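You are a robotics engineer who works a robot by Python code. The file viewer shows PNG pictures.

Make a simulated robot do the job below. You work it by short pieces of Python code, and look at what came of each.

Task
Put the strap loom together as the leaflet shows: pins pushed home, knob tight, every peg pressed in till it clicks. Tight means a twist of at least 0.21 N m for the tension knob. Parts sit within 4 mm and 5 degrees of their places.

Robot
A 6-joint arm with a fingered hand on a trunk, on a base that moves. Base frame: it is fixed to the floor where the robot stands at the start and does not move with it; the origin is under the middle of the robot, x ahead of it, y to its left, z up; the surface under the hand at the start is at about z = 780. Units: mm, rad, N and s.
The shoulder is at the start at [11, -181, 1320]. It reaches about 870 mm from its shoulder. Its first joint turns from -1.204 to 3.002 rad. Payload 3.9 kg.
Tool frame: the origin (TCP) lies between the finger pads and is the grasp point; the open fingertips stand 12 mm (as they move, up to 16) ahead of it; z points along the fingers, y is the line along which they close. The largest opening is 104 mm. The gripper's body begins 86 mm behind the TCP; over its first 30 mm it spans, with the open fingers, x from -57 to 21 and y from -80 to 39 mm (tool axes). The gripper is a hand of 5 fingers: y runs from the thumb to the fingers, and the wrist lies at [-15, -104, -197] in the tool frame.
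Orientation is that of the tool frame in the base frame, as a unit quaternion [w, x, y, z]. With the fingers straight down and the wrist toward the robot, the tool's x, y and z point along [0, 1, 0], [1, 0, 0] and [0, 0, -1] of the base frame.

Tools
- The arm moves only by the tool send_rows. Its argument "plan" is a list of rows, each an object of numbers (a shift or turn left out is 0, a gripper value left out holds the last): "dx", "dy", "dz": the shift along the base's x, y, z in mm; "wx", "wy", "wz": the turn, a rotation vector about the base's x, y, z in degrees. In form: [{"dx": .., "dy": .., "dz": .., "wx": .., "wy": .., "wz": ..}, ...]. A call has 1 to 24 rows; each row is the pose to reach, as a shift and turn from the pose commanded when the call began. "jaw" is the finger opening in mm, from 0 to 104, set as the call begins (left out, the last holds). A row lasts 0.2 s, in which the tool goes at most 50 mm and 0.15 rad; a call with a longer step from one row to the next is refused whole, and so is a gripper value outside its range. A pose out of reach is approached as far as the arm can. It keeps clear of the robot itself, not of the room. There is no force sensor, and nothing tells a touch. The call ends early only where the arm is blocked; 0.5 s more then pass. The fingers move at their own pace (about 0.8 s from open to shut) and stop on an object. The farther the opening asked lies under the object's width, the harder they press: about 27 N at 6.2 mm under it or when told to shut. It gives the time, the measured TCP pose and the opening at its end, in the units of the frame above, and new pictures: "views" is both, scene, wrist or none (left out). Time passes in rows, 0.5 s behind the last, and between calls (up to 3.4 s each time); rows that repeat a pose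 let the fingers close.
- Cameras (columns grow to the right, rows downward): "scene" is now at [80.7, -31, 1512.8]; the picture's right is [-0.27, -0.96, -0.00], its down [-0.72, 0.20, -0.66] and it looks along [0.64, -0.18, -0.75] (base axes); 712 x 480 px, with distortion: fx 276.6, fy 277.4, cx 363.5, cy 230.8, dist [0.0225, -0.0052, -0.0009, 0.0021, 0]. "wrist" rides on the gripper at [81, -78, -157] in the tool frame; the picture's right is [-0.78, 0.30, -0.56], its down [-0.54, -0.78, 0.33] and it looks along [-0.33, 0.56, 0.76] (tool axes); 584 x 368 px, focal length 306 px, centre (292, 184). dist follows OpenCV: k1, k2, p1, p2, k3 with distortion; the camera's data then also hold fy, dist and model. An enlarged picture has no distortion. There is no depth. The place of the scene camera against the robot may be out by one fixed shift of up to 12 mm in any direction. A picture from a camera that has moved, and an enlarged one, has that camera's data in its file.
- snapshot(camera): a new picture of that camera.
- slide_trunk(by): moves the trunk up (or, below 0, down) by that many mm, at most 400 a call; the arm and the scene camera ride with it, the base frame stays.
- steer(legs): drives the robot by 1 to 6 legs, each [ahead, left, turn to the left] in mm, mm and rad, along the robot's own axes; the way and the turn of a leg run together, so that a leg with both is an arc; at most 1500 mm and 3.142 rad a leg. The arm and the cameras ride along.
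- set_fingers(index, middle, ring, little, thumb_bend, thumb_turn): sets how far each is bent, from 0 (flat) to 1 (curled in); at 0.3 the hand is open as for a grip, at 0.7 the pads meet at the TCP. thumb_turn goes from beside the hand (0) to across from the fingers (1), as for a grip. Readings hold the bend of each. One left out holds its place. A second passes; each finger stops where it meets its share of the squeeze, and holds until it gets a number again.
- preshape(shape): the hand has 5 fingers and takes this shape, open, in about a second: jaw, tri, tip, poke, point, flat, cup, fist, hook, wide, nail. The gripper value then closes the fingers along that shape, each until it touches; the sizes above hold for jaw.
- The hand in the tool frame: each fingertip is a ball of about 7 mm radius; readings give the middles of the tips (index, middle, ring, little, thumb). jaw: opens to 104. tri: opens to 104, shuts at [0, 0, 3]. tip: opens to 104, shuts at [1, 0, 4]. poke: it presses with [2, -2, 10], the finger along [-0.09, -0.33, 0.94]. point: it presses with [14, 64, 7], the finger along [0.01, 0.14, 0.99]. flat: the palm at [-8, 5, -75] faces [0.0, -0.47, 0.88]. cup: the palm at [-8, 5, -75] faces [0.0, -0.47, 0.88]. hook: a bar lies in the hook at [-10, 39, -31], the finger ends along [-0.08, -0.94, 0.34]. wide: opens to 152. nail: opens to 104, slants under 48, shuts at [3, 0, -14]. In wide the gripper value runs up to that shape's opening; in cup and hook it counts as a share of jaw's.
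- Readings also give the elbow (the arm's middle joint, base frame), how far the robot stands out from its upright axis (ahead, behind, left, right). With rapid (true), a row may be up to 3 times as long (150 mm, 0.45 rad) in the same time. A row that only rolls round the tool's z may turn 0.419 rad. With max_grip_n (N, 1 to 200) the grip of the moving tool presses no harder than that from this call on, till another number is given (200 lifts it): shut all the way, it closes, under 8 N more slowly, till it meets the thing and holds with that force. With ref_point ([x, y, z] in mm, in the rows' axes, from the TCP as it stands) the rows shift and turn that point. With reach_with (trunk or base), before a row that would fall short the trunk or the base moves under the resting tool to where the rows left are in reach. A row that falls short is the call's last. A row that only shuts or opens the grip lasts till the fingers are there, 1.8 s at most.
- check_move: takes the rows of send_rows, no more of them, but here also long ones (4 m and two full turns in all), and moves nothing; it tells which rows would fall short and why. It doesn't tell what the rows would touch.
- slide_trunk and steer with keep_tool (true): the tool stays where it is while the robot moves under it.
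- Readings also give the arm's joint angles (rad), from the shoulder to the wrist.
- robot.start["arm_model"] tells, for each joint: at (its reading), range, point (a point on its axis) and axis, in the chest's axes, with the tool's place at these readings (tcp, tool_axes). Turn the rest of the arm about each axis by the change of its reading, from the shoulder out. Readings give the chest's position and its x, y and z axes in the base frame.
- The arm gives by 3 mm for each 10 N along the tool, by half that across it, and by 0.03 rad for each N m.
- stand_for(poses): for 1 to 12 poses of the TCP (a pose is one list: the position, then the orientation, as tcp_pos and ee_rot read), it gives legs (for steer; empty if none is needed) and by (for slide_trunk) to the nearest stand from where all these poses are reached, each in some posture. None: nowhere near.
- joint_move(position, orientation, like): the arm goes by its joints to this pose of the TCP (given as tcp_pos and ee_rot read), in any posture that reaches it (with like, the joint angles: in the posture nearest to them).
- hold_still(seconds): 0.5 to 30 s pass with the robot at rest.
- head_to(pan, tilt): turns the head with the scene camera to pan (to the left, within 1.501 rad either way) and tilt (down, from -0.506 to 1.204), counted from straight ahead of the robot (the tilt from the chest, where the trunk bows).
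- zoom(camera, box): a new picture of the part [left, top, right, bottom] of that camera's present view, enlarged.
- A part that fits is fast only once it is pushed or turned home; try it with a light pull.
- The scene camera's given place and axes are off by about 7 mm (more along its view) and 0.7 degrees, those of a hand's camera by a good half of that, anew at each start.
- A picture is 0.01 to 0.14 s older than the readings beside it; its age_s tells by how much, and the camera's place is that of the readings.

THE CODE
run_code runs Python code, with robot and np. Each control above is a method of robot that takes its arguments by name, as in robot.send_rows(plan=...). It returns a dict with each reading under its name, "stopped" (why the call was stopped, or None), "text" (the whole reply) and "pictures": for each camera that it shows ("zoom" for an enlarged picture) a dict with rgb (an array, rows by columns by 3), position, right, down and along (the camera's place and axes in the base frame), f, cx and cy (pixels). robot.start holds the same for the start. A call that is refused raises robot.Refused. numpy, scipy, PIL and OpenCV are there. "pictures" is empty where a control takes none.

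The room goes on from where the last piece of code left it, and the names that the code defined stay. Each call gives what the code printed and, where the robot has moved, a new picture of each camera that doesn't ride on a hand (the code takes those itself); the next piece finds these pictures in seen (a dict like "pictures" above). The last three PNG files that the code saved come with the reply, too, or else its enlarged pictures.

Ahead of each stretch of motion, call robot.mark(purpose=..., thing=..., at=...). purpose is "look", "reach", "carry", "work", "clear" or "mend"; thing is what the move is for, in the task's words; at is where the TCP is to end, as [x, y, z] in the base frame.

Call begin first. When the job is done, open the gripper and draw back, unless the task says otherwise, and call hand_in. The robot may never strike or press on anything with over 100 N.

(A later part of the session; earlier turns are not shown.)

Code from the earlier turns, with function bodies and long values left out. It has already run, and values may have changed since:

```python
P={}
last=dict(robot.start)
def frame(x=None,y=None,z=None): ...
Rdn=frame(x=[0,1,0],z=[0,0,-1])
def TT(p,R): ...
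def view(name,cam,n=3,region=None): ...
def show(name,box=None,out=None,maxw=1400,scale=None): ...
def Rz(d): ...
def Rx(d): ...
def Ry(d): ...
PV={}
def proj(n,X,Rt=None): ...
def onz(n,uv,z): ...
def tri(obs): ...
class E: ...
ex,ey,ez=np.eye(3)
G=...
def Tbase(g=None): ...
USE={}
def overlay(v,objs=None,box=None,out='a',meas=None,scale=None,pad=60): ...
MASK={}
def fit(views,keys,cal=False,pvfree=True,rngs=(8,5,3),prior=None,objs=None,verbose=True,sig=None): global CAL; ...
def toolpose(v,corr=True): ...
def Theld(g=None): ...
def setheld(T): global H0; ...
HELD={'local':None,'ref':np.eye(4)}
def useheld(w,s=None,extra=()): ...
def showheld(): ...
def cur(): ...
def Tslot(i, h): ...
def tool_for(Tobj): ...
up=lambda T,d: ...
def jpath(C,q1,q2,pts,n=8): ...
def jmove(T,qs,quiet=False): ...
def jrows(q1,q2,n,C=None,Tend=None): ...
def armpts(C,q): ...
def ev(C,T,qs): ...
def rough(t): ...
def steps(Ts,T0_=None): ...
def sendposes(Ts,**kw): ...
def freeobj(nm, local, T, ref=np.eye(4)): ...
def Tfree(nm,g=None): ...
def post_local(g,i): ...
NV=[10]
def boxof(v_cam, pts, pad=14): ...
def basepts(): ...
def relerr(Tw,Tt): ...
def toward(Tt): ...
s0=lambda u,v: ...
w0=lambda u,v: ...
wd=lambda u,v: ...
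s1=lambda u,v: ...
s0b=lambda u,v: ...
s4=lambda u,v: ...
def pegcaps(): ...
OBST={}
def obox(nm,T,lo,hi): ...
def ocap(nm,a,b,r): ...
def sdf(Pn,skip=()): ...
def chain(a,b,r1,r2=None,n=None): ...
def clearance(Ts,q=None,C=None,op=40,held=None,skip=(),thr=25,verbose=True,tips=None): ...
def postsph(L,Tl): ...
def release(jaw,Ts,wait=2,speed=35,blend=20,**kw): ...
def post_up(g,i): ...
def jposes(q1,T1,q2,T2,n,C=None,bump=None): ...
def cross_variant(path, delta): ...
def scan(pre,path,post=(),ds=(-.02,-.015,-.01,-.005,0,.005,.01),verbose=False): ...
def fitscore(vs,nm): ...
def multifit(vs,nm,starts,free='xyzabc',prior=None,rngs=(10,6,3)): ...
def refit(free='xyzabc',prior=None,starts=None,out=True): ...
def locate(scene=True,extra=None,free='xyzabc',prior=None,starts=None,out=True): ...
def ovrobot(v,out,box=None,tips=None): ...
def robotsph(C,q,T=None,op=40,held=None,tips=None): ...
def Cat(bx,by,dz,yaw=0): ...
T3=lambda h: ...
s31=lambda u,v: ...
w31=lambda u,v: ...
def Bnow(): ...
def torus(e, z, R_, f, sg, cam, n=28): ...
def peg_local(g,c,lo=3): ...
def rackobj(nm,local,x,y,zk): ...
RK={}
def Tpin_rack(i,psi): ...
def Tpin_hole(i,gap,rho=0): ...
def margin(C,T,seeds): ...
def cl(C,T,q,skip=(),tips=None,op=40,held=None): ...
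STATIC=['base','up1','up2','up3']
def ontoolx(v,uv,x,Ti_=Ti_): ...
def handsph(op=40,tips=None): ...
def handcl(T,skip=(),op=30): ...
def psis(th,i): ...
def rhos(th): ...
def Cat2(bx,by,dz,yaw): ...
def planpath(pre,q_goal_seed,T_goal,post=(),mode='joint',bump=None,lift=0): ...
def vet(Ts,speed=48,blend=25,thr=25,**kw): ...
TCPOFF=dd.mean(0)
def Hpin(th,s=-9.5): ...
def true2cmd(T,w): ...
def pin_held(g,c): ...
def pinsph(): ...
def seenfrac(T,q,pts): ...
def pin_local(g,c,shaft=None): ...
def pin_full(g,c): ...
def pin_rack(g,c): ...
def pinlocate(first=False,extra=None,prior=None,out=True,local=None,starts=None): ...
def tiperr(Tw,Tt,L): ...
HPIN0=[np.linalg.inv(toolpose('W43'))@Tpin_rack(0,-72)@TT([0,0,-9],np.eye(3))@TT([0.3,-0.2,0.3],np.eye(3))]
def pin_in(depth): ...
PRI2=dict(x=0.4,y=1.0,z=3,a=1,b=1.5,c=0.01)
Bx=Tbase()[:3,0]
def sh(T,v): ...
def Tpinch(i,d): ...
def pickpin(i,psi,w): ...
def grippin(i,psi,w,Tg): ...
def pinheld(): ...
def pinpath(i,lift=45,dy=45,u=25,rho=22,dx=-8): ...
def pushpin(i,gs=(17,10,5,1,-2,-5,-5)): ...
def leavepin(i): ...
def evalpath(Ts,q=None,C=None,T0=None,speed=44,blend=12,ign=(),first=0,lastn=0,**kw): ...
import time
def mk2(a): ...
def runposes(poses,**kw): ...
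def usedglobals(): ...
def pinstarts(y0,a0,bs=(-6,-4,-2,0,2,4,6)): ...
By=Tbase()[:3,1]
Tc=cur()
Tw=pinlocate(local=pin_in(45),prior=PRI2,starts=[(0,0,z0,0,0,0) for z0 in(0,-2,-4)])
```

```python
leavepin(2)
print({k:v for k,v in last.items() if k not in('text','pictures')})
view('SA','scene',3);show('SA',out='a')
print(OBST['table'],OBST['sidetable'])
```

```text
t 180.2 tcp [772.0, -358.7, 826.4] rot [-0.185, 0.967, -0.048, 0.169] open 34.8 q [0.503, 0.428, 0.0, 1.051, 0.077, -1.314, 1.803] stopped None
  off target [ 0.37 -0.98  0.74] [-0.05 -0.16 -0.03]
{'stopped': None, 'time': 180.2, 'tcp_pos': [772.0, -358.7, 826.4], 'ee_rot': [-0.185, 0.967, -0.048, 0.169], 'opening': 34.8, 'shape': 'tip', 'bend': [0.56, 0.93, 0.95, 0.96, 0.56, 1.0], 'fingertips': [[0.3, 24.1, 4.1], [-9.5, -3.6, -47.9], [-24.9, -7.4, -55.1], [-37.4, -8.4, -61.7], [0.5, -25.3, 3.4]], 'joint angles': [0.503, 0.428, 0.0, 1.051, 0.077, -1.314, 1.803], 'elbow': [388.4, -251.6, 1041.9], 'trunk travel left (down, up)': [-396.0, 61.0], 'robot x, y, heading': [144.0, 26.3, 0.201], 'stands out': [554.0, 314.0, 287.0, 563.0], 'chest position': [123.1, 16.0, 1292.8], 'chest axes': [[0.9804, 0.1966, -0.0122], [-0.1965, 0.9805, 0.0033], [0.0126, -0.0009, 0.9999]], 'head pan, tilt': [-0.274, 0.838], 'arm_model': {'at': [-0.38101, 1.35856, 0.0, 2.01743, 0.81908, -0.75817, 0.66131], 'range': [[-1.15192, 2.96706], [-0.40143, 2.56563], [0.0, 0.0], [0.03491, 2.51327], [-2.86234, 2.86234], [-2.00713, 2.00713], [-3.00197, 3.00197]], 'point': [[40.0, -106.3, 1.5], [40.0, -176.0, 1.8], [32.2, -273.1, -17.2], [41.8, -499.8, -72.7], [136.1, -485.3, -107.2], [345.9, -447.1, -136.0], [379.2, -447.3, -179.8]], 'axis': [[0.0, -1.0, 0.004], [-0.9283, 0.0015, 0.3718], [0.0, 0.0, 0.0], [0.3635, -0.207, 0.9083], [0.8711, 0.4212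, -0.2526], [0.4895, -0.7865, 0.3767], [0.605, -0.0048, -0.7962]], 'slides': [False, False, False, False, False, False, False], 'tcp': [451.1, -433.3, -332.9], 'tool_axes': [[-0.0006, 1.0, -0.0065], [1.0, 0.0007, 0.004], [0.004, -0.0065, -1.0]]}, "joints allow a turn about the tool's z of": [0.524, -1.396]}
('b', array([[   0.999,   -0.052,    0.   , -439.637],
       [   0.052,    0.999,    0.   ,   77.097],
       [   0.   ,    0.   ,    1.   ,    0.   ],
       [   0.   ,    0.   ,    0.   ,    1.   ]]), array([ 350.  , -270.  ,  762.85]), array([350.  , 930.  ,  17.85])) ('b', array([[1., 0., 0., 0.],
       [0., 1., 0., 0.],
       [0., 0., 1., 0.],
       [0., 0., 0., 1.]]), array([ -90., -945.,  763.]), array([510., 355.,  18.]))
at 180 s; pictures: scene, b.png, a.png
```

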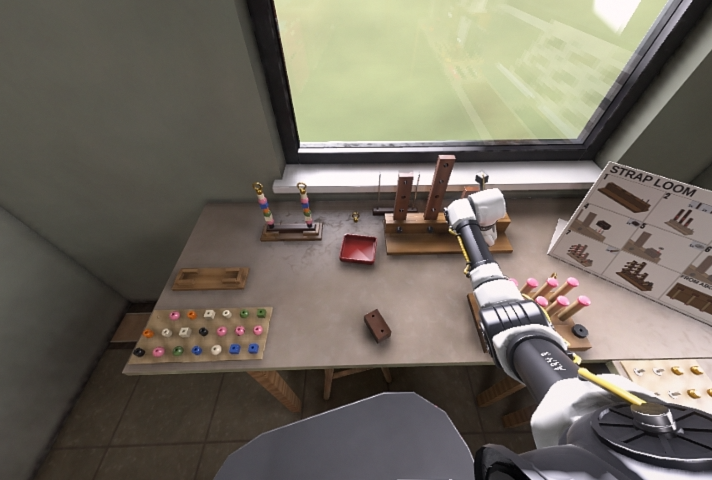

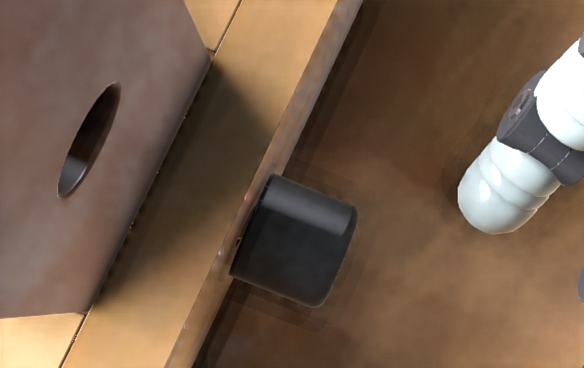

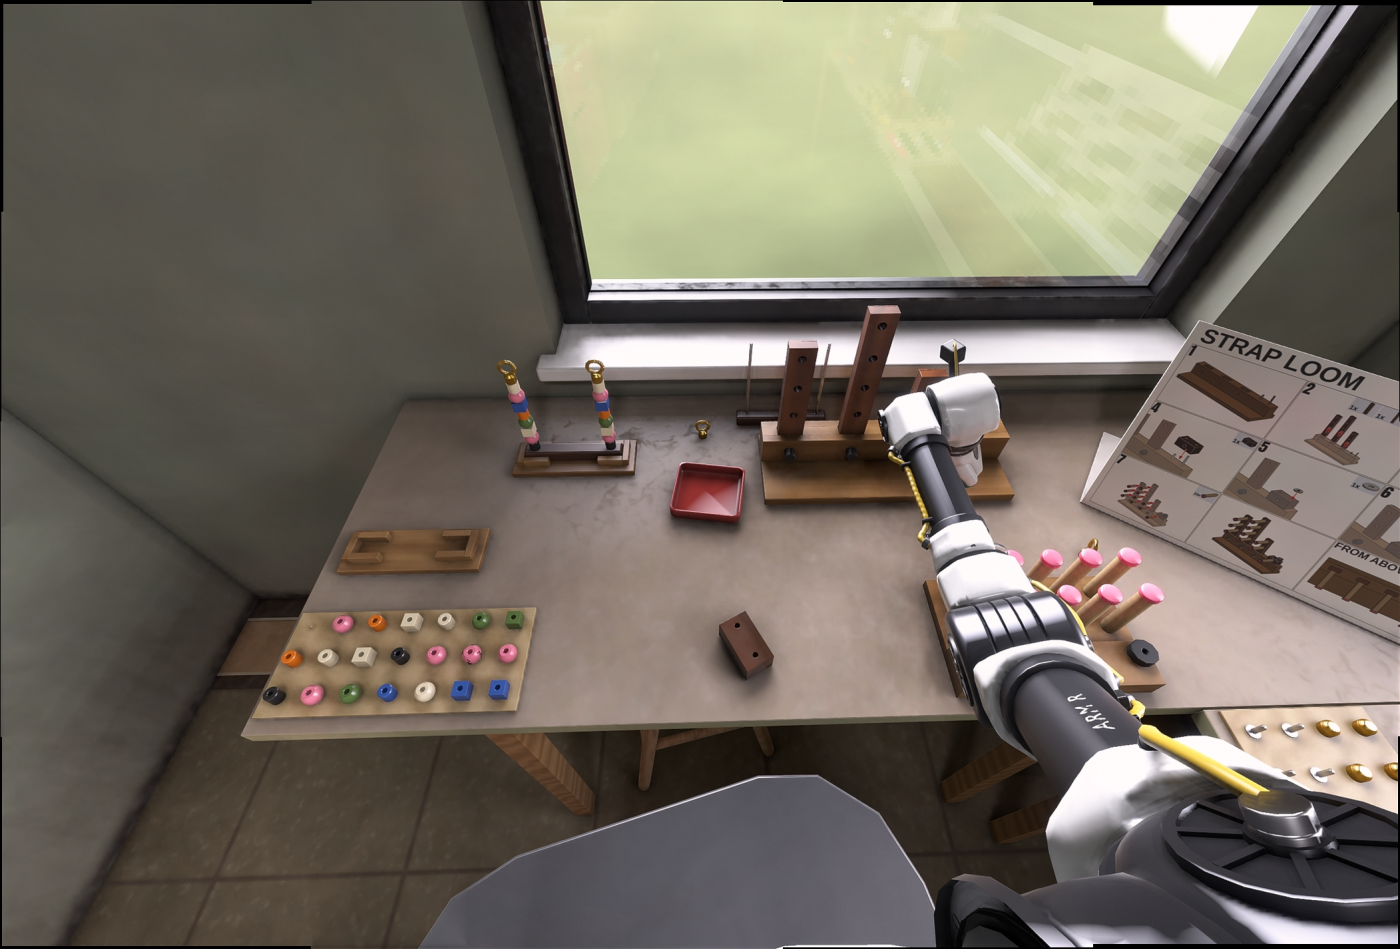

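```python
NV[0]+=1;w=f'W{NV[0]}';view(w,'wrist',3);USE[w]=STATIC;fit([w],[],rngs=(8,5,3));view(w+'z','wrist',6,(170,160,320,255));PV[w+'z']=PV[w].copy()
ks=freeobj('pinh2',pin_in(45),Tpin_hole(2,0,22));USE[w+'z']=['pinh2'];multifit([w+'z'],'pinh2',[(0,0,z_,0,0,0) for z_ in(0,-1,-2)],'yz',rngs=(8,5,3));print([round(G[k],2) for k in ks])
sc=P['SA']['rgb'].shape[1]/1400
for nm_,uv in dict(legL=(590,812),stoolL=(643,790),stoolR=(772,755),legR=(945,800),legR2=(943,778),legS=(997,842),legS2=(990,818)).items(): print(nm_,onz('SA',np.array(uv)*sc,0).round(0))
sc2=P['SL']['rgb'].shape[1]/2136
Bi=np.linalg.inv(Bnow())
for zz in(200,260,320):
    print(zz,[(Bi@np.r_[onz('SA',np.array(uv)*sc,zz),1])[:2].round(0).tolist() for uv in[(420,945),(455,897),(518,857),(760,775),(818,776),(878,815),(915,885),(933,925)]])
print(tri([('SA',np.array([818,776])*sc),('SL',np.array([767,577])*1700/1400+[300,480])]))
print(robot.start.get('stands out'))
```

```text
W74 148 med 0.65 in 0.61 [ 0.567  0.501 -0.035  0.041 -0.185 -0.027]
[0.0, 0.17, -0.93, 0.0, 0.0, 0.0]
legL [472. 274.   0.]
stoolL [506. 153.   0.]
stoolR [ 555. -161.    0.]
legR [ 428. -550.    0.]
legR2 [ 473. -561.    0.]
legS [ 340. -638.    0.]
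legS2 [ 385. -641.    0.]
200 [[217.0, 461.0], [269.0, 404.0], [298.0, 291.0], [301.0, -197.0], [266.0, -312.0], [170.0, -400.0], [50.0, -415.0], [-9.0, -418.0]]
260 [[211.0, 439.0], [261.0, 384.0], [288.0, 276.0], [291.0, -189.0], [258.0, -299.0], [166.0, -383.0], [52.0, -398.0], [-5.0, -400.0]]
320 [[205.0, 416.0], [252.0, 364.0], [279.0, 261.0], [282.0, -181.0], [250.0, -286.0], [162.0, -366.0], [54.0, -380.0], [-0.0, -382.0]]
(array([  704.491,  -482.511, -1171.055]), [3.66, 3.66])
[497.0, 284.0, 284.0, 582.0]
at 180 s; pictures: 1846_zoom.png, 1847_zoom.png, 1848_zoom.png
```

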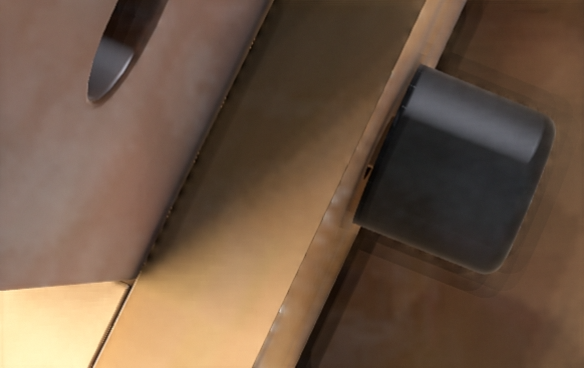

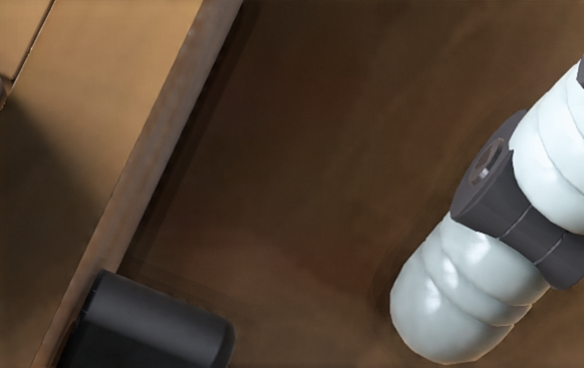

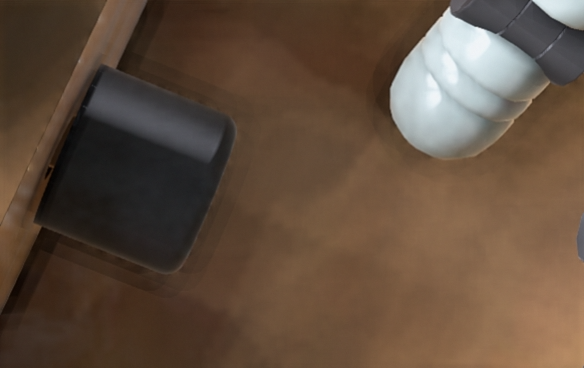

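```python
def Thole(c,k,gap=0,rho=0):
    # peg frame (origin at the shoulder, z into the hole); c: column 1..3 or 0 for the block; k: 0 = lowest
    if c==0: return Tbase()@TT([G['gx']-G['kW']/2-gap,(G['gy']+G['sy'])/2,G['kH']/2],Rx(rho)@frame(x=[0,0,1],z=[1,0,0]))
    Tu=Tfree(f'up{c}');L=G[f'p{c}L'];n={1:3,2:4,3:2}[c];h_=G[f'p{c}h{n-k}']
    pl=Tu@np.array([h_-UOFF[c],0,G['pt']/2,1]);Rb=frame(x=Tu[:3,0],z=-Tu[:3,2])
    return TT(pl[:3]-gap*Rb[:,2],Rb@Rz(rho))
print(Tfree('up1').round(3),Tfree('up2').round(3),Tfree('up3').round(3))
```

```text
[[  -0.001    0.052   -0.999  843.715]
 [  -0.       0.999    0.052 -161.84 ]
 [   1.       0.      -0.001  798.194]
 [   0.       0.       0.       1.   ]] [[  -0.001    0.054   -0.999  838.007]
 [  -0.001    0.999    0.054 -261.332]
 [   1.       0.001   -0.     797.991]
 [   0.       0.       0.       1.   ]] [[  -0.003    0.038   -0.999  833.521]
 [   0.001    0.999    0.038 -361.503]
 [   1.      -0.001   -0.003  798.16 ]
 [   0.       0.       0.       1.   ]]
at 180 s; pictures: none, as the robot has not moved
```

```python
UOFF={1:0,2:0,3:0}
HOLES=[(1,0),(1,1),(1,2),(2,0),(2,1),(2,2),(2,3),(3,0),(3,1),(0,0)]
for h_ in HOLES: print(h_,Thole(*h_)[:3,3].round(1),end='; ')
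def Hpeg(th,s=-83,pc=(0.3,0,3.5)):
    R=Ry(th);return TT(np.array(pc)+TCPOFF-R[:,2]*s,R)
def Tpeg_rack(i,psi): return TT(RK[f'peg{i}'](G)[:3,3],Rz(psi)@frame(x=[-1,0,0],z=[0,0,-1]))
print();print('psi=0 tool axes',(Tpeg_rack(5,0)@np.linalg.inv(Hpeg(0))).round(2)[:3,:3].T.tolist(),' rho=0',(Thole(1,0)@np.linalg.inv(Hpeg(0))).round(2)[:3,:3].T.tolist())
SEEDS=[[.3,.3,0,1.3,a,b_,c] for a,b_,c in((0,-1,0),(0,-1,2),(0,-1,-2),(1.5,-1,-1),(-1.5,-1,1.5),(-1.5,-1,-1.5),(1.5,-1,2),(2.5,-1,0),(-2.5,-1,0))]
def scanrow(C,Tf_,angles):
    out=[]
    for a in angles:
        m,q=margin(C,Tf_(a),SEEDS);out.append('  .  ' if q is None else '%2d%+3d'%(min(m,.99)*100,round(q[4]*10)))
    return ' '.join(out)
C=Cat2(160,-220,0,0.2);t0=time.time()
angs=list(range(-180,180,30));print('        ',' '.join('%5d'%a for a in angs))
for th in(0,45):
    Hh=np.linalg.inv(Hpeg(th));print('theta',th)
    for i in(5,9,0,4): print('pick',i,'  ',scanrow(C,lambda a:Tpeg_rack(i,a)@Hh,angs))
    for h_ in((1,0),(1,2),(2,3),(3,0),(0,0)): print('ins',h_,scanrow(C,lambda a:Thole(*h_,0,a)@Hh,angs))
print(time.time()-t0)
```

```text
(1, 0) [ 834.9 -161.4  891.2]; (1, 1) [ 834.8 -161.4  946.1]; (1, 2) [ 834.7 -161.5 1001.2]; (2, 0) [ 829.3 -260.9  891.1]; (2, 1) [ 829.2 -260.9  946.1]; (2, 2) [ 829.2 -261.  1001.1]; (2, 3) [ 829.2 -261.  1056.1]; (3, 0) [ 824.5 -361.1  891.2]; (3, 1) [ 824.3 -361.   946.2]; (0, 0) [ 807.6 -465.4  861.9]; 
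psi=0 tool axes [[-1.0, 0.0, 0.0], [0.0, 1.0, 0.0], [0.0, 0.0, -1.0]]  rho=0 [[-0.0, -0.0, 1.0], [-0.05, -1.0, -0.0], [1.0, -0.05, 0.0]]
          -180  -150  -120   -90   -60   -30     0    30    60    90   120   150
theta 0
pick 5      .     .     .   -15 -3 16 +2 19 +7 26+10   .     .     .     .     .  
pick 9     5 -4 28 -3 21 -1   .     .     .   11+20 25+16   .     .     .     .  
pick 0    -18-10   .   -20 -8 -3 -3 24 +2 31 +7 23+10   .     .     .     .     .  
pick 4     6 -4 30 -3 28 +0 15 +2   .    9+17 24+17 14+15   .     .     .     .  
ins (1, 0)   .   15+26   .     .     .     .     .     .     .     .     .   -17 +3
ins (1, 2) -15 +7   .     .     .     .   -17-24   .     .     .     .     .     .  
ins (2, 3) 10 +7 11+14   .    0-29  5-26   .     .     .     .     .     .   -4 +2
ins (3, 0)  1+21  0+29   .     .   12-26 17-23 10-20  4-16  1-11  5 -4 20 +2 24 +8
ins (0, 0) 16+27   .     .     .     .   21-23 27-19 24-15 23 -9 24 -2 27 +4  3+14
theta 45
pick 5      .   -19-13   .     .     .   -17 +1 13 +7 23+14 37+16   .     .     .  
pick 9      .    4 -9 20-10 26 -8 23 -6  0-14   .     .    5+21   .     .     .  
pick 0      .   -12-11   .     .     .   -6 +0 21 +7 33+14 27+16   .     .     .  
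pick 4      .    6 -8 23 -9 30 -8 30 -4  3-11  5-25 13+25 11+19   .     .     .  
ins (1, 0)   .     .     .     .     .     .     .     .     .   -3 +3 14+11 16+22
ins (1, 2) 18+26   .     .     .     .     .     .     .     .   -10 +2  7 +8 20+18
ins (2, 3) 14+27   .     .   -5-25 -18-22   .     .     .   -6 -2 19 +4 12+10 21+19
ins (3, 0)   .     .     .     .    4-20 -2-17 -3-12  7 -5 30 +2 36 +9 25+18 17+24
ins (0, 0)   .     .     .     .   19-20 15-15 18 -9 34 -3 41 +4 27+12 24+21   .  
6.323378086090088
at 180 s; pictures: none, as the robot has not moved
```

```python
G.update(wr=12.0,wt=2.5,wi=3.5,nR=19.5,nh=15.0,nhub=5.0,nhr=10.0,ni=3.5)
def washer_local(g,c):
    e=E();torus(e,g['wt']/2,g['wr'],0.4,1,c,40);torus(e,-g['wt']/2,g['wr'],0.4,-1,c,40)
    e.circ([0,0,g['wt']/2],ex,ey,g['wi'],ez,20);return e
p_,r_=tri([('wash2',(490,452)),('wash3',(536,449)),('SR1',proj('SR1',[435.7,-485,817.9]))]);print(p_,r_)
show('SR1',out='a',scale=1.9);print(P['SR1']['rgb'].shape,P['wash2']['rgb'].shape)
```

```text
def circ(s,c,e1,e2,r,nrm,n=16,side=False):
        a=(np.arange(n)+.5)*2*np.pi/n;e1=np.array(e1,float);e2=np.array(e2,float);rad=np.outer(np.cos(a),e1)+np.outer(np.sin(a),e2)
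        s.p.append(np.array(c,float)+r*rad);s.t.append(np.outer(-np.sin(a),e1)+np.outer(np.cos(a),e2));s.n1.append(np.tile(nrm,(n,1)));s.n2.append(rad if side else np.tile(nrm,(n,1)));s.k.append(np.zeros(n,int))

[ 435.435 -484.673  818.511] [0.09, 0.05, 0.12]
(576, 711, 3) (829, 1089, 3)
at 180 s; pictures: a.png
```

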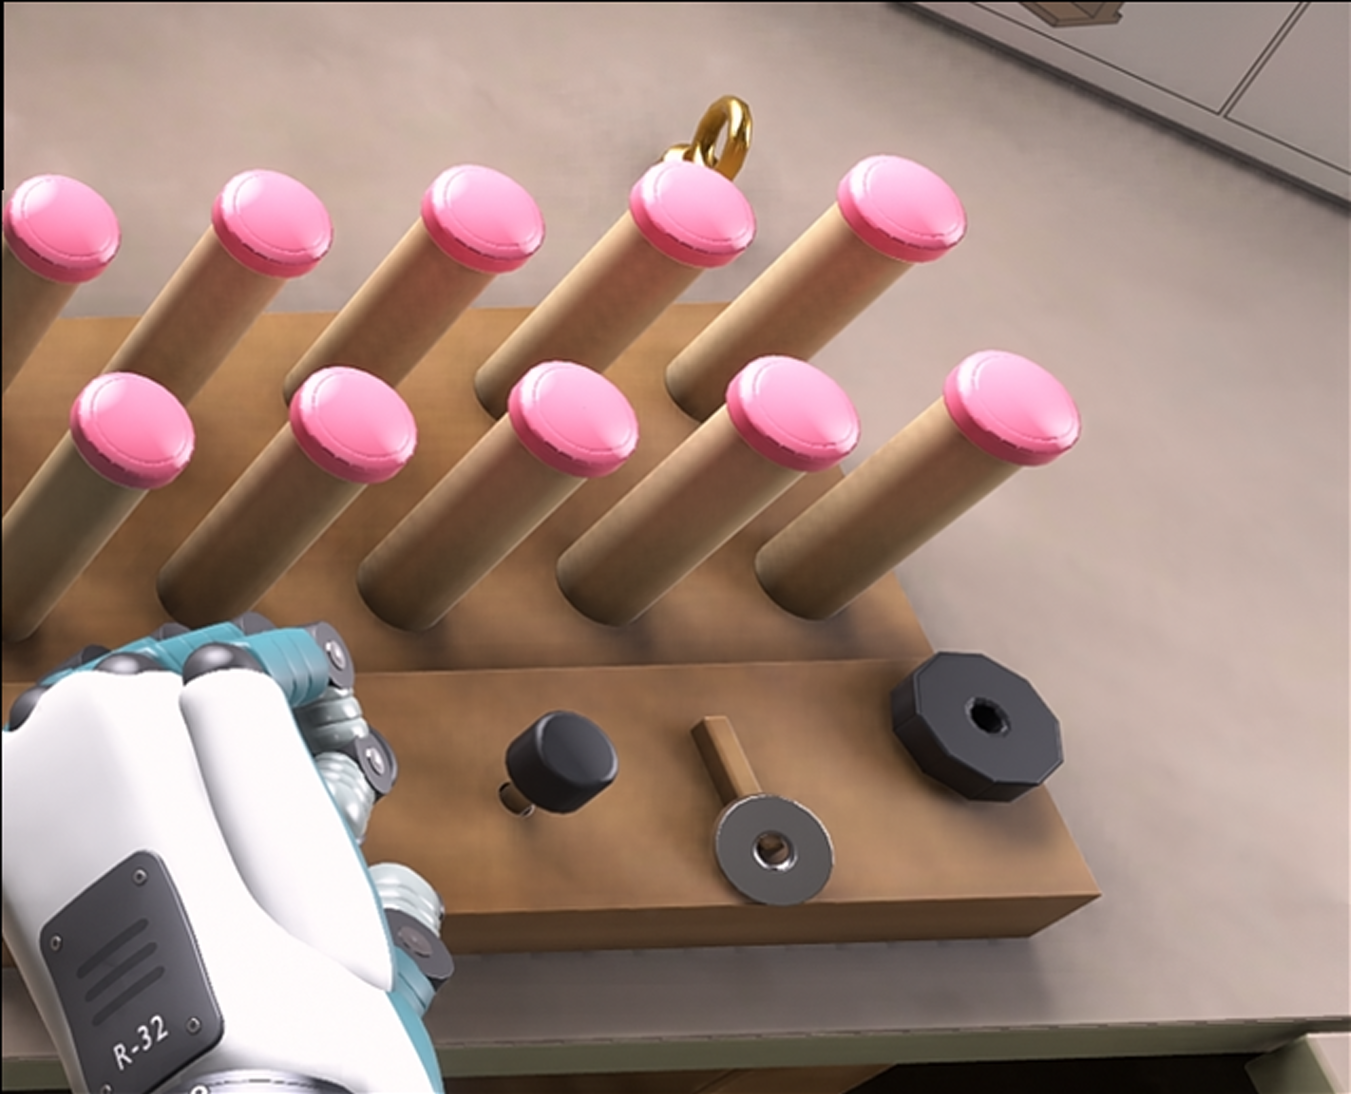

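```python
view_w=['wash1','wash2','wash3','SR1']
ks=freeobj('washer',washer_local,TT([436,-484.7,817.3],Rz(-3)@Ry(-27)))
for v in view_w: USE[v]=['washer']
b_=multifit(view_w,'washer',[(0,0,0,a,bb,0) for a in(0,-8,8) for bb in(0,-6,6)],'xyzab',rngs=(14,10,6,4));print(b_)
fit(view_w,ks[:5]+['wr','wt','wi'],rngs=(6,4,3),pvfree=False);print(Tfree('washer').round(3))
overlay('wash1',out='a');overlay('wash3',out='b');overlay('SR1',out='c')
```

```text
(np.float64(99.20973222391187), [0.1151502472049999, -0.7398749596594105, -0.03725934071571819, -13.739548586104675, -7.017458015975677, 0.0])
washer_x=0.12(0.08) washer_y=-0.73(0.15) washer_z=0.03(0.08) washer_a=-14.39(0.34) washer_b=-6.86(0.31) wr=11.93(0.04) wt=2.42(0.11) wi=3.89(0.04)
  wash1 54 med 0.68 in 0.70 [ 0.328  0.183 -0.143  0.079 -0.108  0.035]
  wash2 56 med 0.46 in 0.70 [ 0.801 -0.589 -0.182  0.051 -0.156  0.044]
  wash3 54 med 1.09 in 0.43 [-0.295 -0.657 -0.275  0.026 -0.097  0.012]
  SR1 59 med 1.03 in 0.49 [ 0.2   -0.485 -0.025 -0.035 -0.019  0.009]
[[   0.831    0.176   -0.528  436.059]
 [  -0.029    0.961    0.276 -485.433]
 [   0.556   -0.214    0.803  817.382]
 [   0.       0.       0.       1.   ]]
a box (86, 115, 368, 368) scale 3.953
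b box (369, 280, 680, 610) scale 3.030
c box (315, 356, 498, 535) scale 4.000
at 180 s; pictures: a.png, b.png, c.png
```

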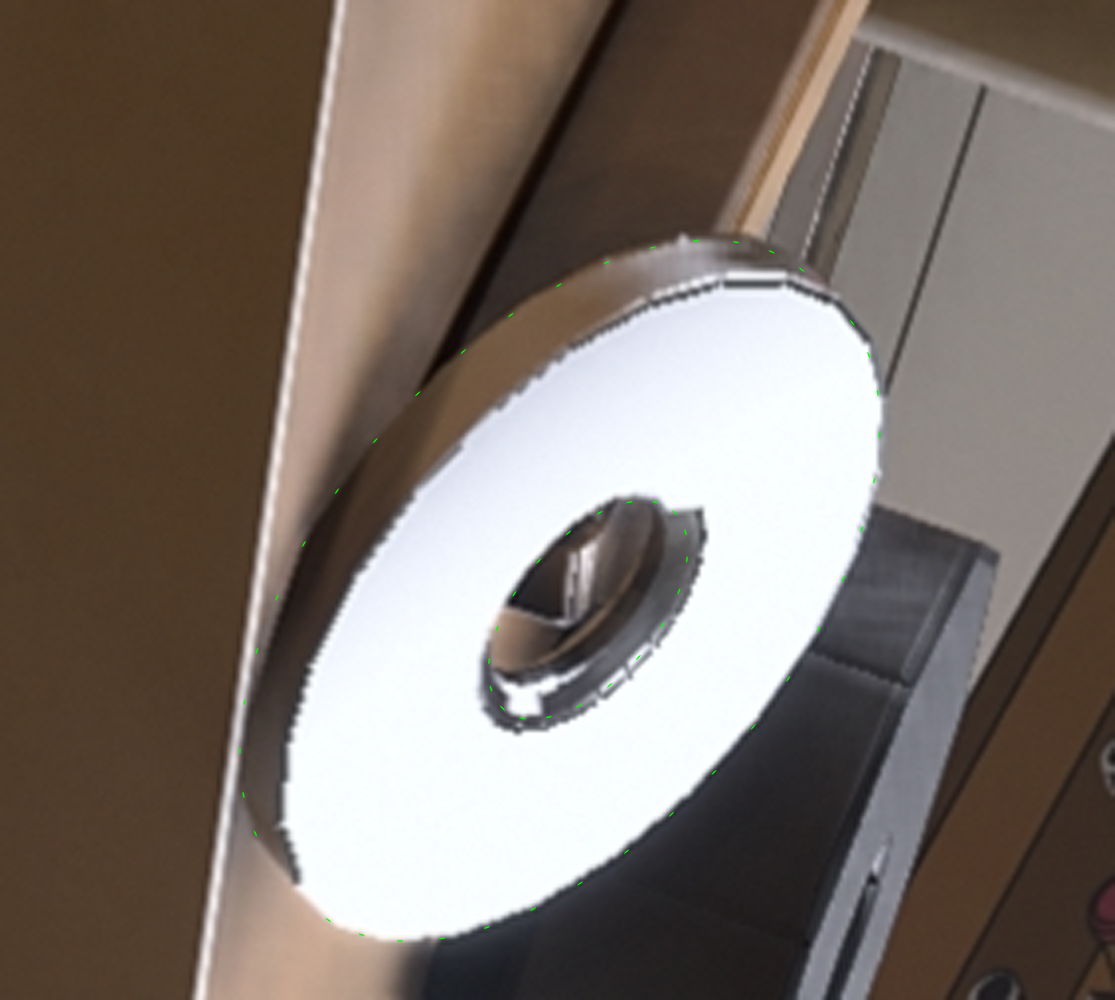

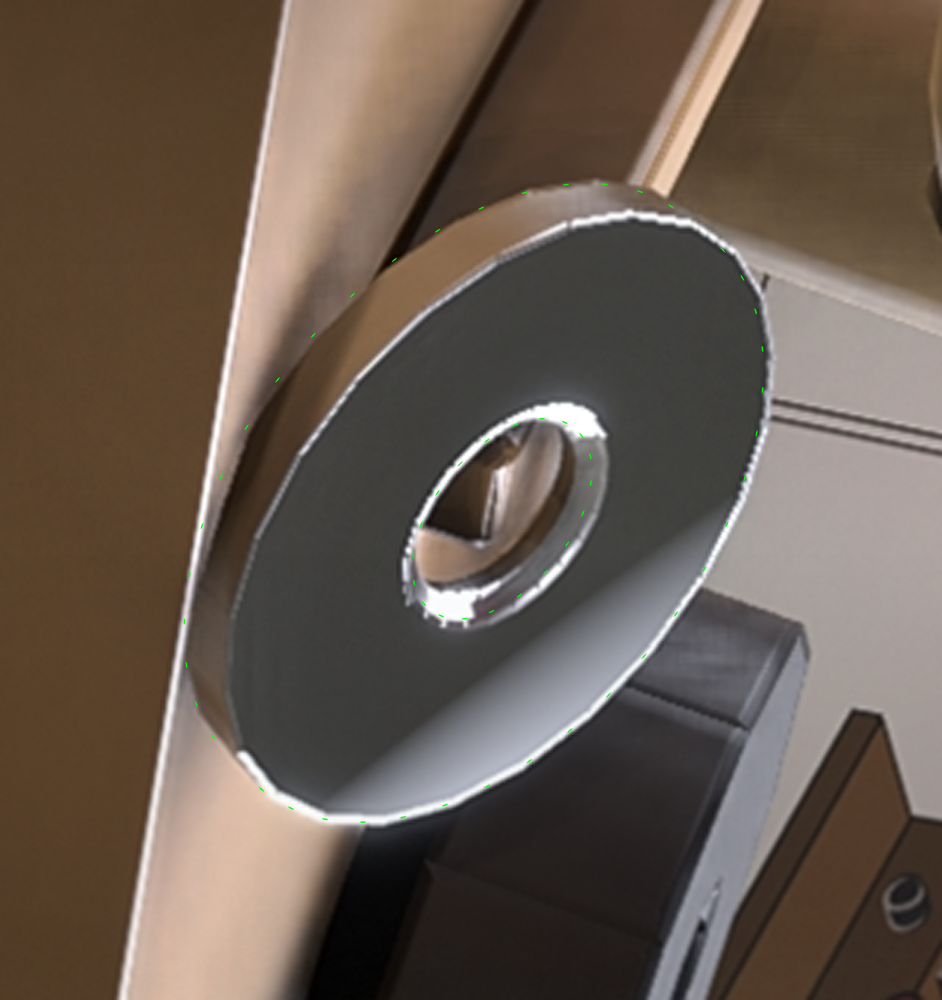

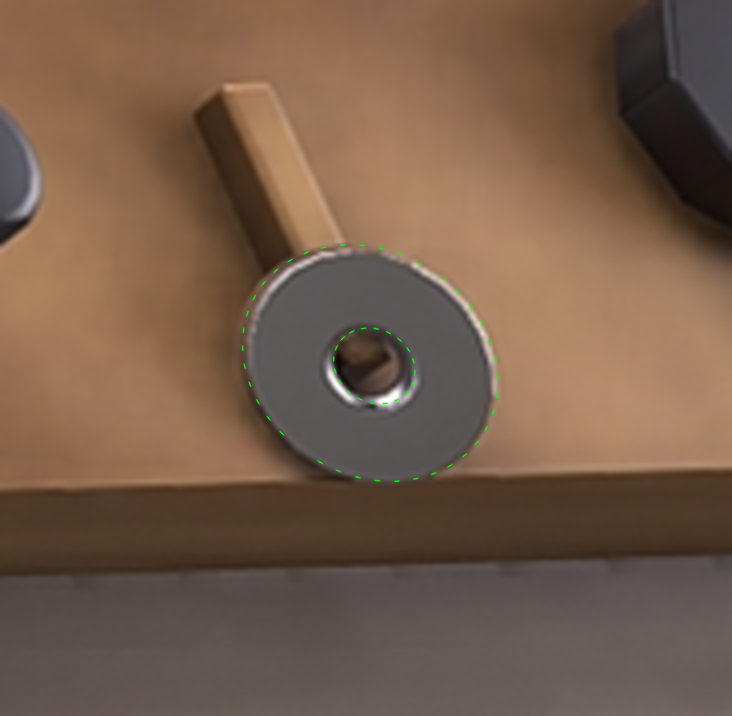

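```python
p_,r_=tri([('wash2',(554,590)),('wash3',(595,610)),('SR1',np.array([987,716])/1.9)]);print(p_,r_)
vs_=[onz('SR1',np.array(u)/1.9,p_[2])[:2]-p_[:2] for u in[(936,652),(978,653),(1025,680),(1058,720),(1061,763),(1038,784),(993,784),(947,758),(916,718),(913,677)]]
print([(round(np.hypot(*v),1),round(np.degrees(np.arctan2(v[1],v[0]))%36,1)) for v in vs_])
def knob_local(g,c):
    # origin: middle of the top face; x toward a corner
    e=E();n=10;a=np.arange(n+1)*2*np.pi/n;V=np.c_[np.cos(a),np.sin(a),0*a]*g['nR'];N=np.c_[np.cos(a+np.pi/n),np.sin(a+np.pi/n),0*a];dz=np.array([0,0,-g['nh']])
    for i in range(n):
        e.line(V[i],V[i+1],ez,N[i],4,m=.2);e.line(V[i]+dz,V[i+1]+dz,-ez,N[i],4,m=.2);e.line(V[i],V[i]+dz,N[i],N[i-1 if i else n-1],4,m=.2)
    e.circ([0,0,0],ex,ey,g['ni'],ez,16);return e
a0_=np.degrees(np.angle(np.mean([np.exp(10j*np.arctan2(v[1],v[0])) for v in vs_])))/10
G['nR']=float(np.mean([np.hypot(*v) for v in vs_]));G['ni']=4.3
ks=freeobj('knob',knob_local,TT(p_,Rz(a0_)));view_k=['wash2','wash3','SR1']
for v in view_k: USE[v]=['knob']
fit(view_k,ks+['nR','nh','ni'],rngs=(10,6,4,3),pvfree=False);print(Tfree('knob').round(3))
overlay('wash3',out='a');overlay('SR1',out='b')
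```

```text
[ 457.745 -545.162  825.371] [0.2, 0.6, 0.47]
[(np.float64(16.1), np.float64(13.6)), (np.float64(15.8), np.float64(13.9)), (np.float64(15.3), np.float64(11.9)), (np.float64(15.7), np.float64(11.3)), (np.float64(15.5), np.float64(7.2)), (np.float64(15.6), np.float64(9.6)), (np.float64(16.4), np.float64(8.1)), (np.float64(16.9), np.float64(10.4)), (np.float64(17.0), np.float64(13.7)), (np.float64(16.2), np.float64(13.9))]
knob_x=1.25(0.13) knob_y=-4.05(0.34) knob_z=-5.31(0.46) knob_a=3.05(0.82) knob_b=-0.34(0.46) knob_c=-2.04(0.56) nR=16.38(0.12) nh=10.51(0.35) ni=3.18(0.19)
  wash2 19 med 0.74 in 0.53 [ 0.801 -0.589 -0.182  0.051 -0.156  0.044]
  wash3 19 med 0.99 in 0.53 [-0.295 -0.657 -0.275  0.026 -0.097  0.012]
  SR1 79 med 0.60 in 0.84 [ 0.2   -0.485 -0.025 -0.035 -0.019  0.009]
[[   0.987   -0.162    0.004  459.774]
 [   0.162    0.985   -0.053 -548.882]
 [   0.005    0.053    0.999  820.06 ]
 [   0.       0.       0.       1.   ]]
a box (382, 394, 651, 732) scale 2.959
b box (407, 281, 618, 481) scale 4.000
at 180 s; pictures: a.png, b.png
```

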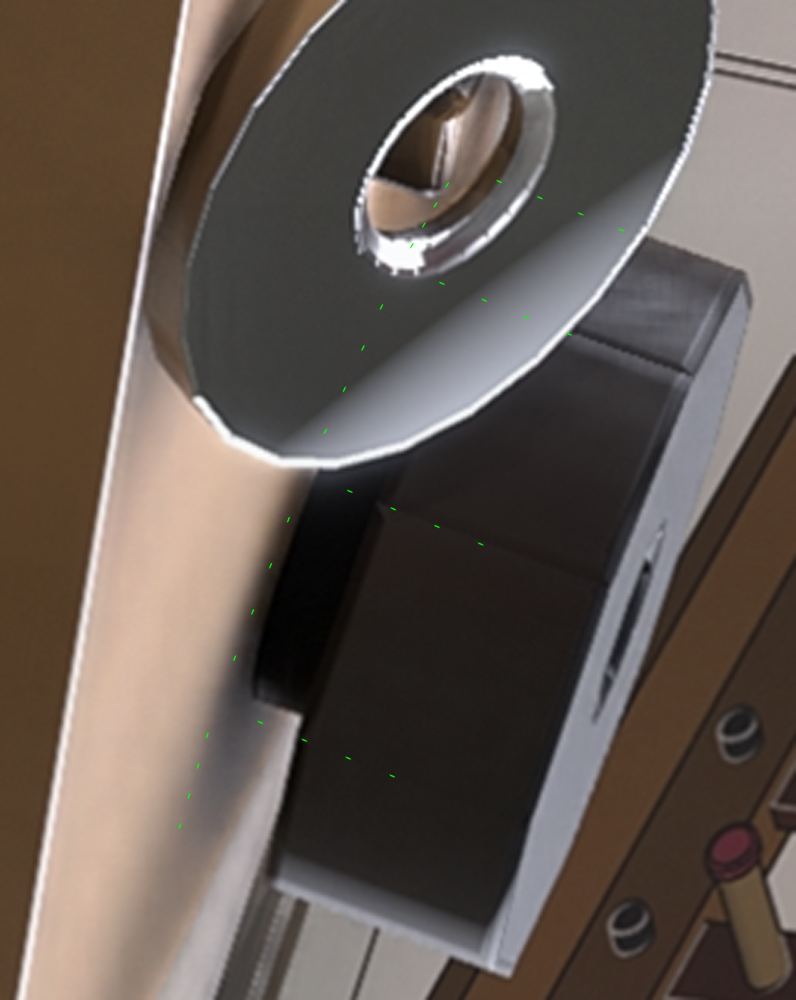

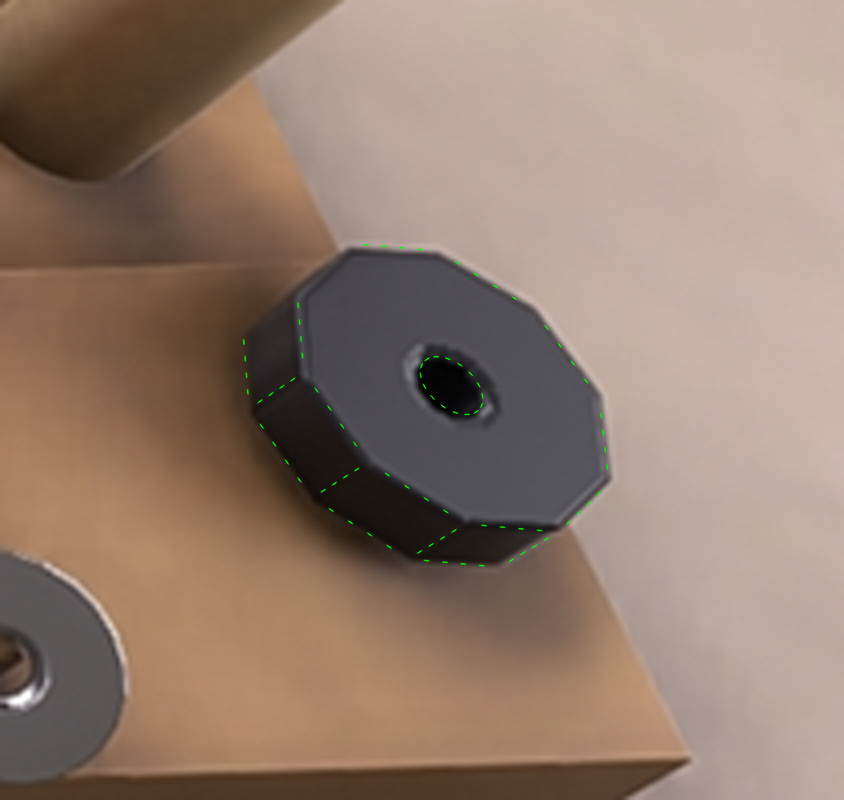

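```python
for v in('wash2','wash3'):
    Tw_=Tfree('washer');a=np.linspace(0,2*np.pi,24);pts=np.c_[12.8*np.cos(a),12.8*np.sin(a),0*a+1.2];MASK[v]=[proj(v,pts@Tw_[:3,:3].T+Tw_[:3,3]).tolist()]
G.update({k:0. for k in ks});G.update(nR=16.2,nh=11.5,ni=4.2)
fit(view_k,[ks[0],ks[1],ks[2],ks[5],'nR','nh'],rngs=(8,6,4,3),pvfree=False);fit(view_k,ks+['nR','nh','ni'],rngs=(4,3),pvfree=False);print(Tfree('knob').round(3))
overlay('wash3',out='a');overlay('SR1',out='b');MASK.pop('wash2');MASK.pop('wash3')
```

```text
knob_x=0.48(0.08) knob_y=-0.19(0.13) knob_z=-0.35(0.06) knob_c=-0.75(0.51) nR=15.79(0.05) nh=11.03(0.08)
  wash2 35 med 0.33 in 0.94 [ 0.801 -0.589 -0.182  0.051 -0.156  0.044]
  wash3 19 med 0.70 in 0.84 [-0.295 -0.657 -0.275  0.026 -0.097  0.012]
  SR1 77 med 0.29 in 0.79 [ 0.2   -0.485 -0.025 -0.035 -0.019  0.009]
knob_x=0.42(0.09) knob_y=-0.00(0.18) knob_z=-0.33(0.14) knob_a=0.05(0.54) knob_b=-0.42(0.33) knob_c=-0.57(0.49) nR=15.79(0.05) nh=10.93(0.09) ni=3.25(0.19)
  wash2 35 med 0.24 in 0.97 [ 0.801 -0.589 -0.182  0.051 -0.156  0.044]
  wash3 20 med 0.39 in 0.90 [-0.295 -0.657 -0.275  0.026 -0.097  0.012]
  SR1 79 med 0.51 in 0.82 [ 0.2   -0.485 -0.025 -0.035 -0.019  0.009]
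[[   0.982   -0.188   -0.007  458.155]
 [   0.188    0.982   -0.002 -545.083]
 [   0.007    0.001    1.     825.039]
 [   0.       0.       0.       1.   ]]
a box (412, 403, 678, 772) scale 2.710
b box (408, 282, 618, 480) scale 4.000
at 180 s; pictures: a.png, b.png
```

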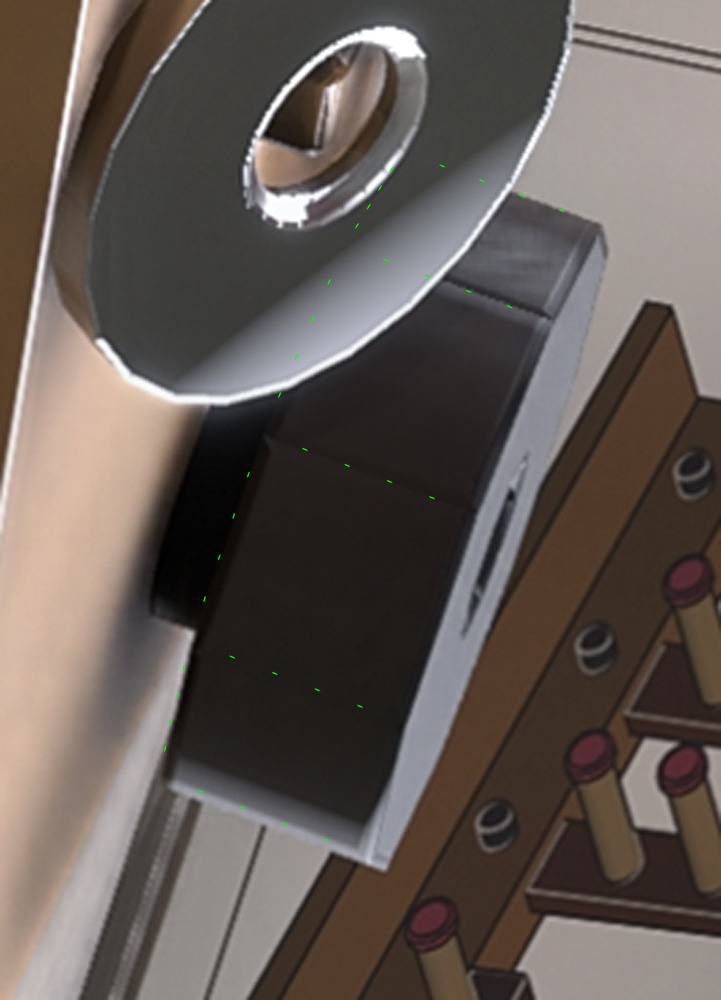

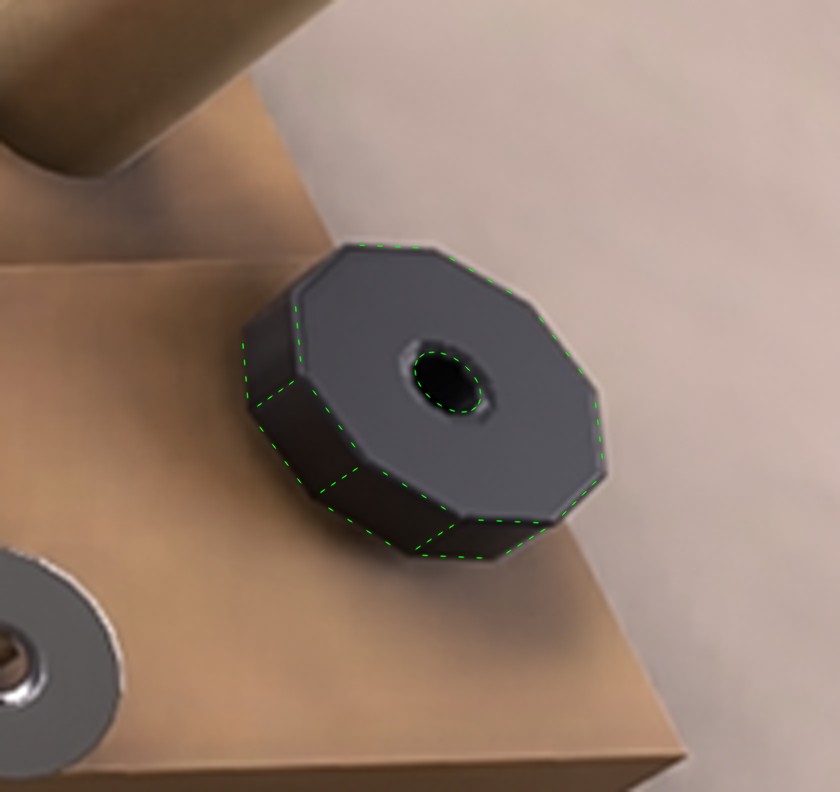

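```python
print(Rdn)
def Tdown(p,yaw): return TT(np.array(p,float),Rz(yaw)@Rdn)
STUD=(Tbase()@[G['gx'],G['sy'],0,1])[:3];print(STUD)
Tw_=Tfree('washer');nW=Tw_[:3,2];hW=np.degrees(np.arctan2(nW[1],nW[0]));yW=Rz(hW+90)@[1,0,0];print(hW,yW)
TwP=TT(Tw_[:3,3]+nW*3,frame(y=yW,z=-nW))
tasks={'blk':[Tdown([828,-454,870],-3),Tdown([828,-454,925],-3)],
 'wpick':[TwP,TwP@TT([0,0,-40],np.eye(3)),sh(TwP,[10,0,70])],
 'kpick':[Tdown([458,-545,823],-79),Tdown([458,-545,925],-79)],
 'kpick43':[Tdown([458,-545,823],-43),Tdown([458,-545,925],-43)]}
SE2=[[.3,.3,0,1.3,0,-1,0],[.3,.3,0,1.3,0,-1,2],[-.5,.5,0,1.8,-1,-1,1],[.3,.3,0,1.3,1,-1,-1]]
def mm(C,Ts): return min(margin(C,T,SE2)[0] for T in Ts)
t0=time.time()
for by in(-100,-170,-240):
  for yaw in(0,0.2):
    for dz in(30,-50,-130):
        C=Cat2(150,by,dz,yaw);s_=' '.join('%s %3d'%(k,100*mm(C,v)) for k,v in tasks.items())
        ys=[y for y in range(-135,106,15) if margin(C,Tdown([*STUD[:2],897],y),SE2)[0]>0.1]
        print(by,yaw,dz,s_,'turn',(min(ys),max(ys)) if ys else None)
print(time.time()-t0)
```

```text
[[ 0.  1.  0.]
 [ 1. -0.  0.]
 [ 0.  0. -1.]]
[ 826.044 -488.178  846.103]
152.4172940042863 [-0.463 -0.886  0.   ]
-100 0 30 blk -100 wpick  21 kpick  24 kpick43  10 turn None
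-100 0 -50 blk  27 wpick  21 kpick   8 kpick43 -100 turn (-60, 0)
-100 0 -130 blk  42 wpick   8 kpick -100 kpick43 -100 turn (-75, 30)
-100 0.2 30 blk  23 wpick  19 kpick -100 kpick43 -100 turn (-60, 0)
-100 0.2 -50 blk  38 wpick  15 kpick -100 kpick43 -100 turn (-75, 30)
-100 0.2 -130 blk  39 wpick -100 kpick -100 kpick43 -100 turn (-90, 45)
-170 0 30 blk   9 wpick  -3 kpick  20 kpick43  23 turn (-30, 0)
-170 0 -50 blk  29 wpick -13 kpick -100 kpick43 -100 turn (-60, 30)
-170 0 -130 blk  31 wpick -100 kpick -100 kpick43 -100 turn (-75, 45)
-170 0.2 30 blk  34 wpick   8 kpick  15 kpick43 -100 turn (-60, 30)
-170 0.2 -50 blk  46 wpick   3 kpick -100 kpick43 -100 turn (-75, 45)
-170 0.2 -130 blk  38 wpick  -4 kpick -100 kpick43 -100 turn (-105, 60)
-240 0 30 blk  17 wpick -100 kpick   9 kpick43  22 turn (-45, 15)
-240 0 -50 blk  16 wpick -100 kpick   7 kpick43   5 turn (-45, 45)
-240 0 -130 blk  16 wpick -100 kpick -100 kpick43 -100 turn (-45, 60)
-240 0.2 30 blk  37 wpick -15 kpick  12 kpick43  14 turn (-60, 45)
-240 0.2 -50 blk  40 wpick -100 kpick -100 kpick43 -100 turn (-75, 60)
-240 0.2 -130 blk  34 wpick -100 kpick -100 kpick43 -100 turn (-105, 75)
5.123360633850098
at 180 s; pictures: none, as the robot has not moved
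```

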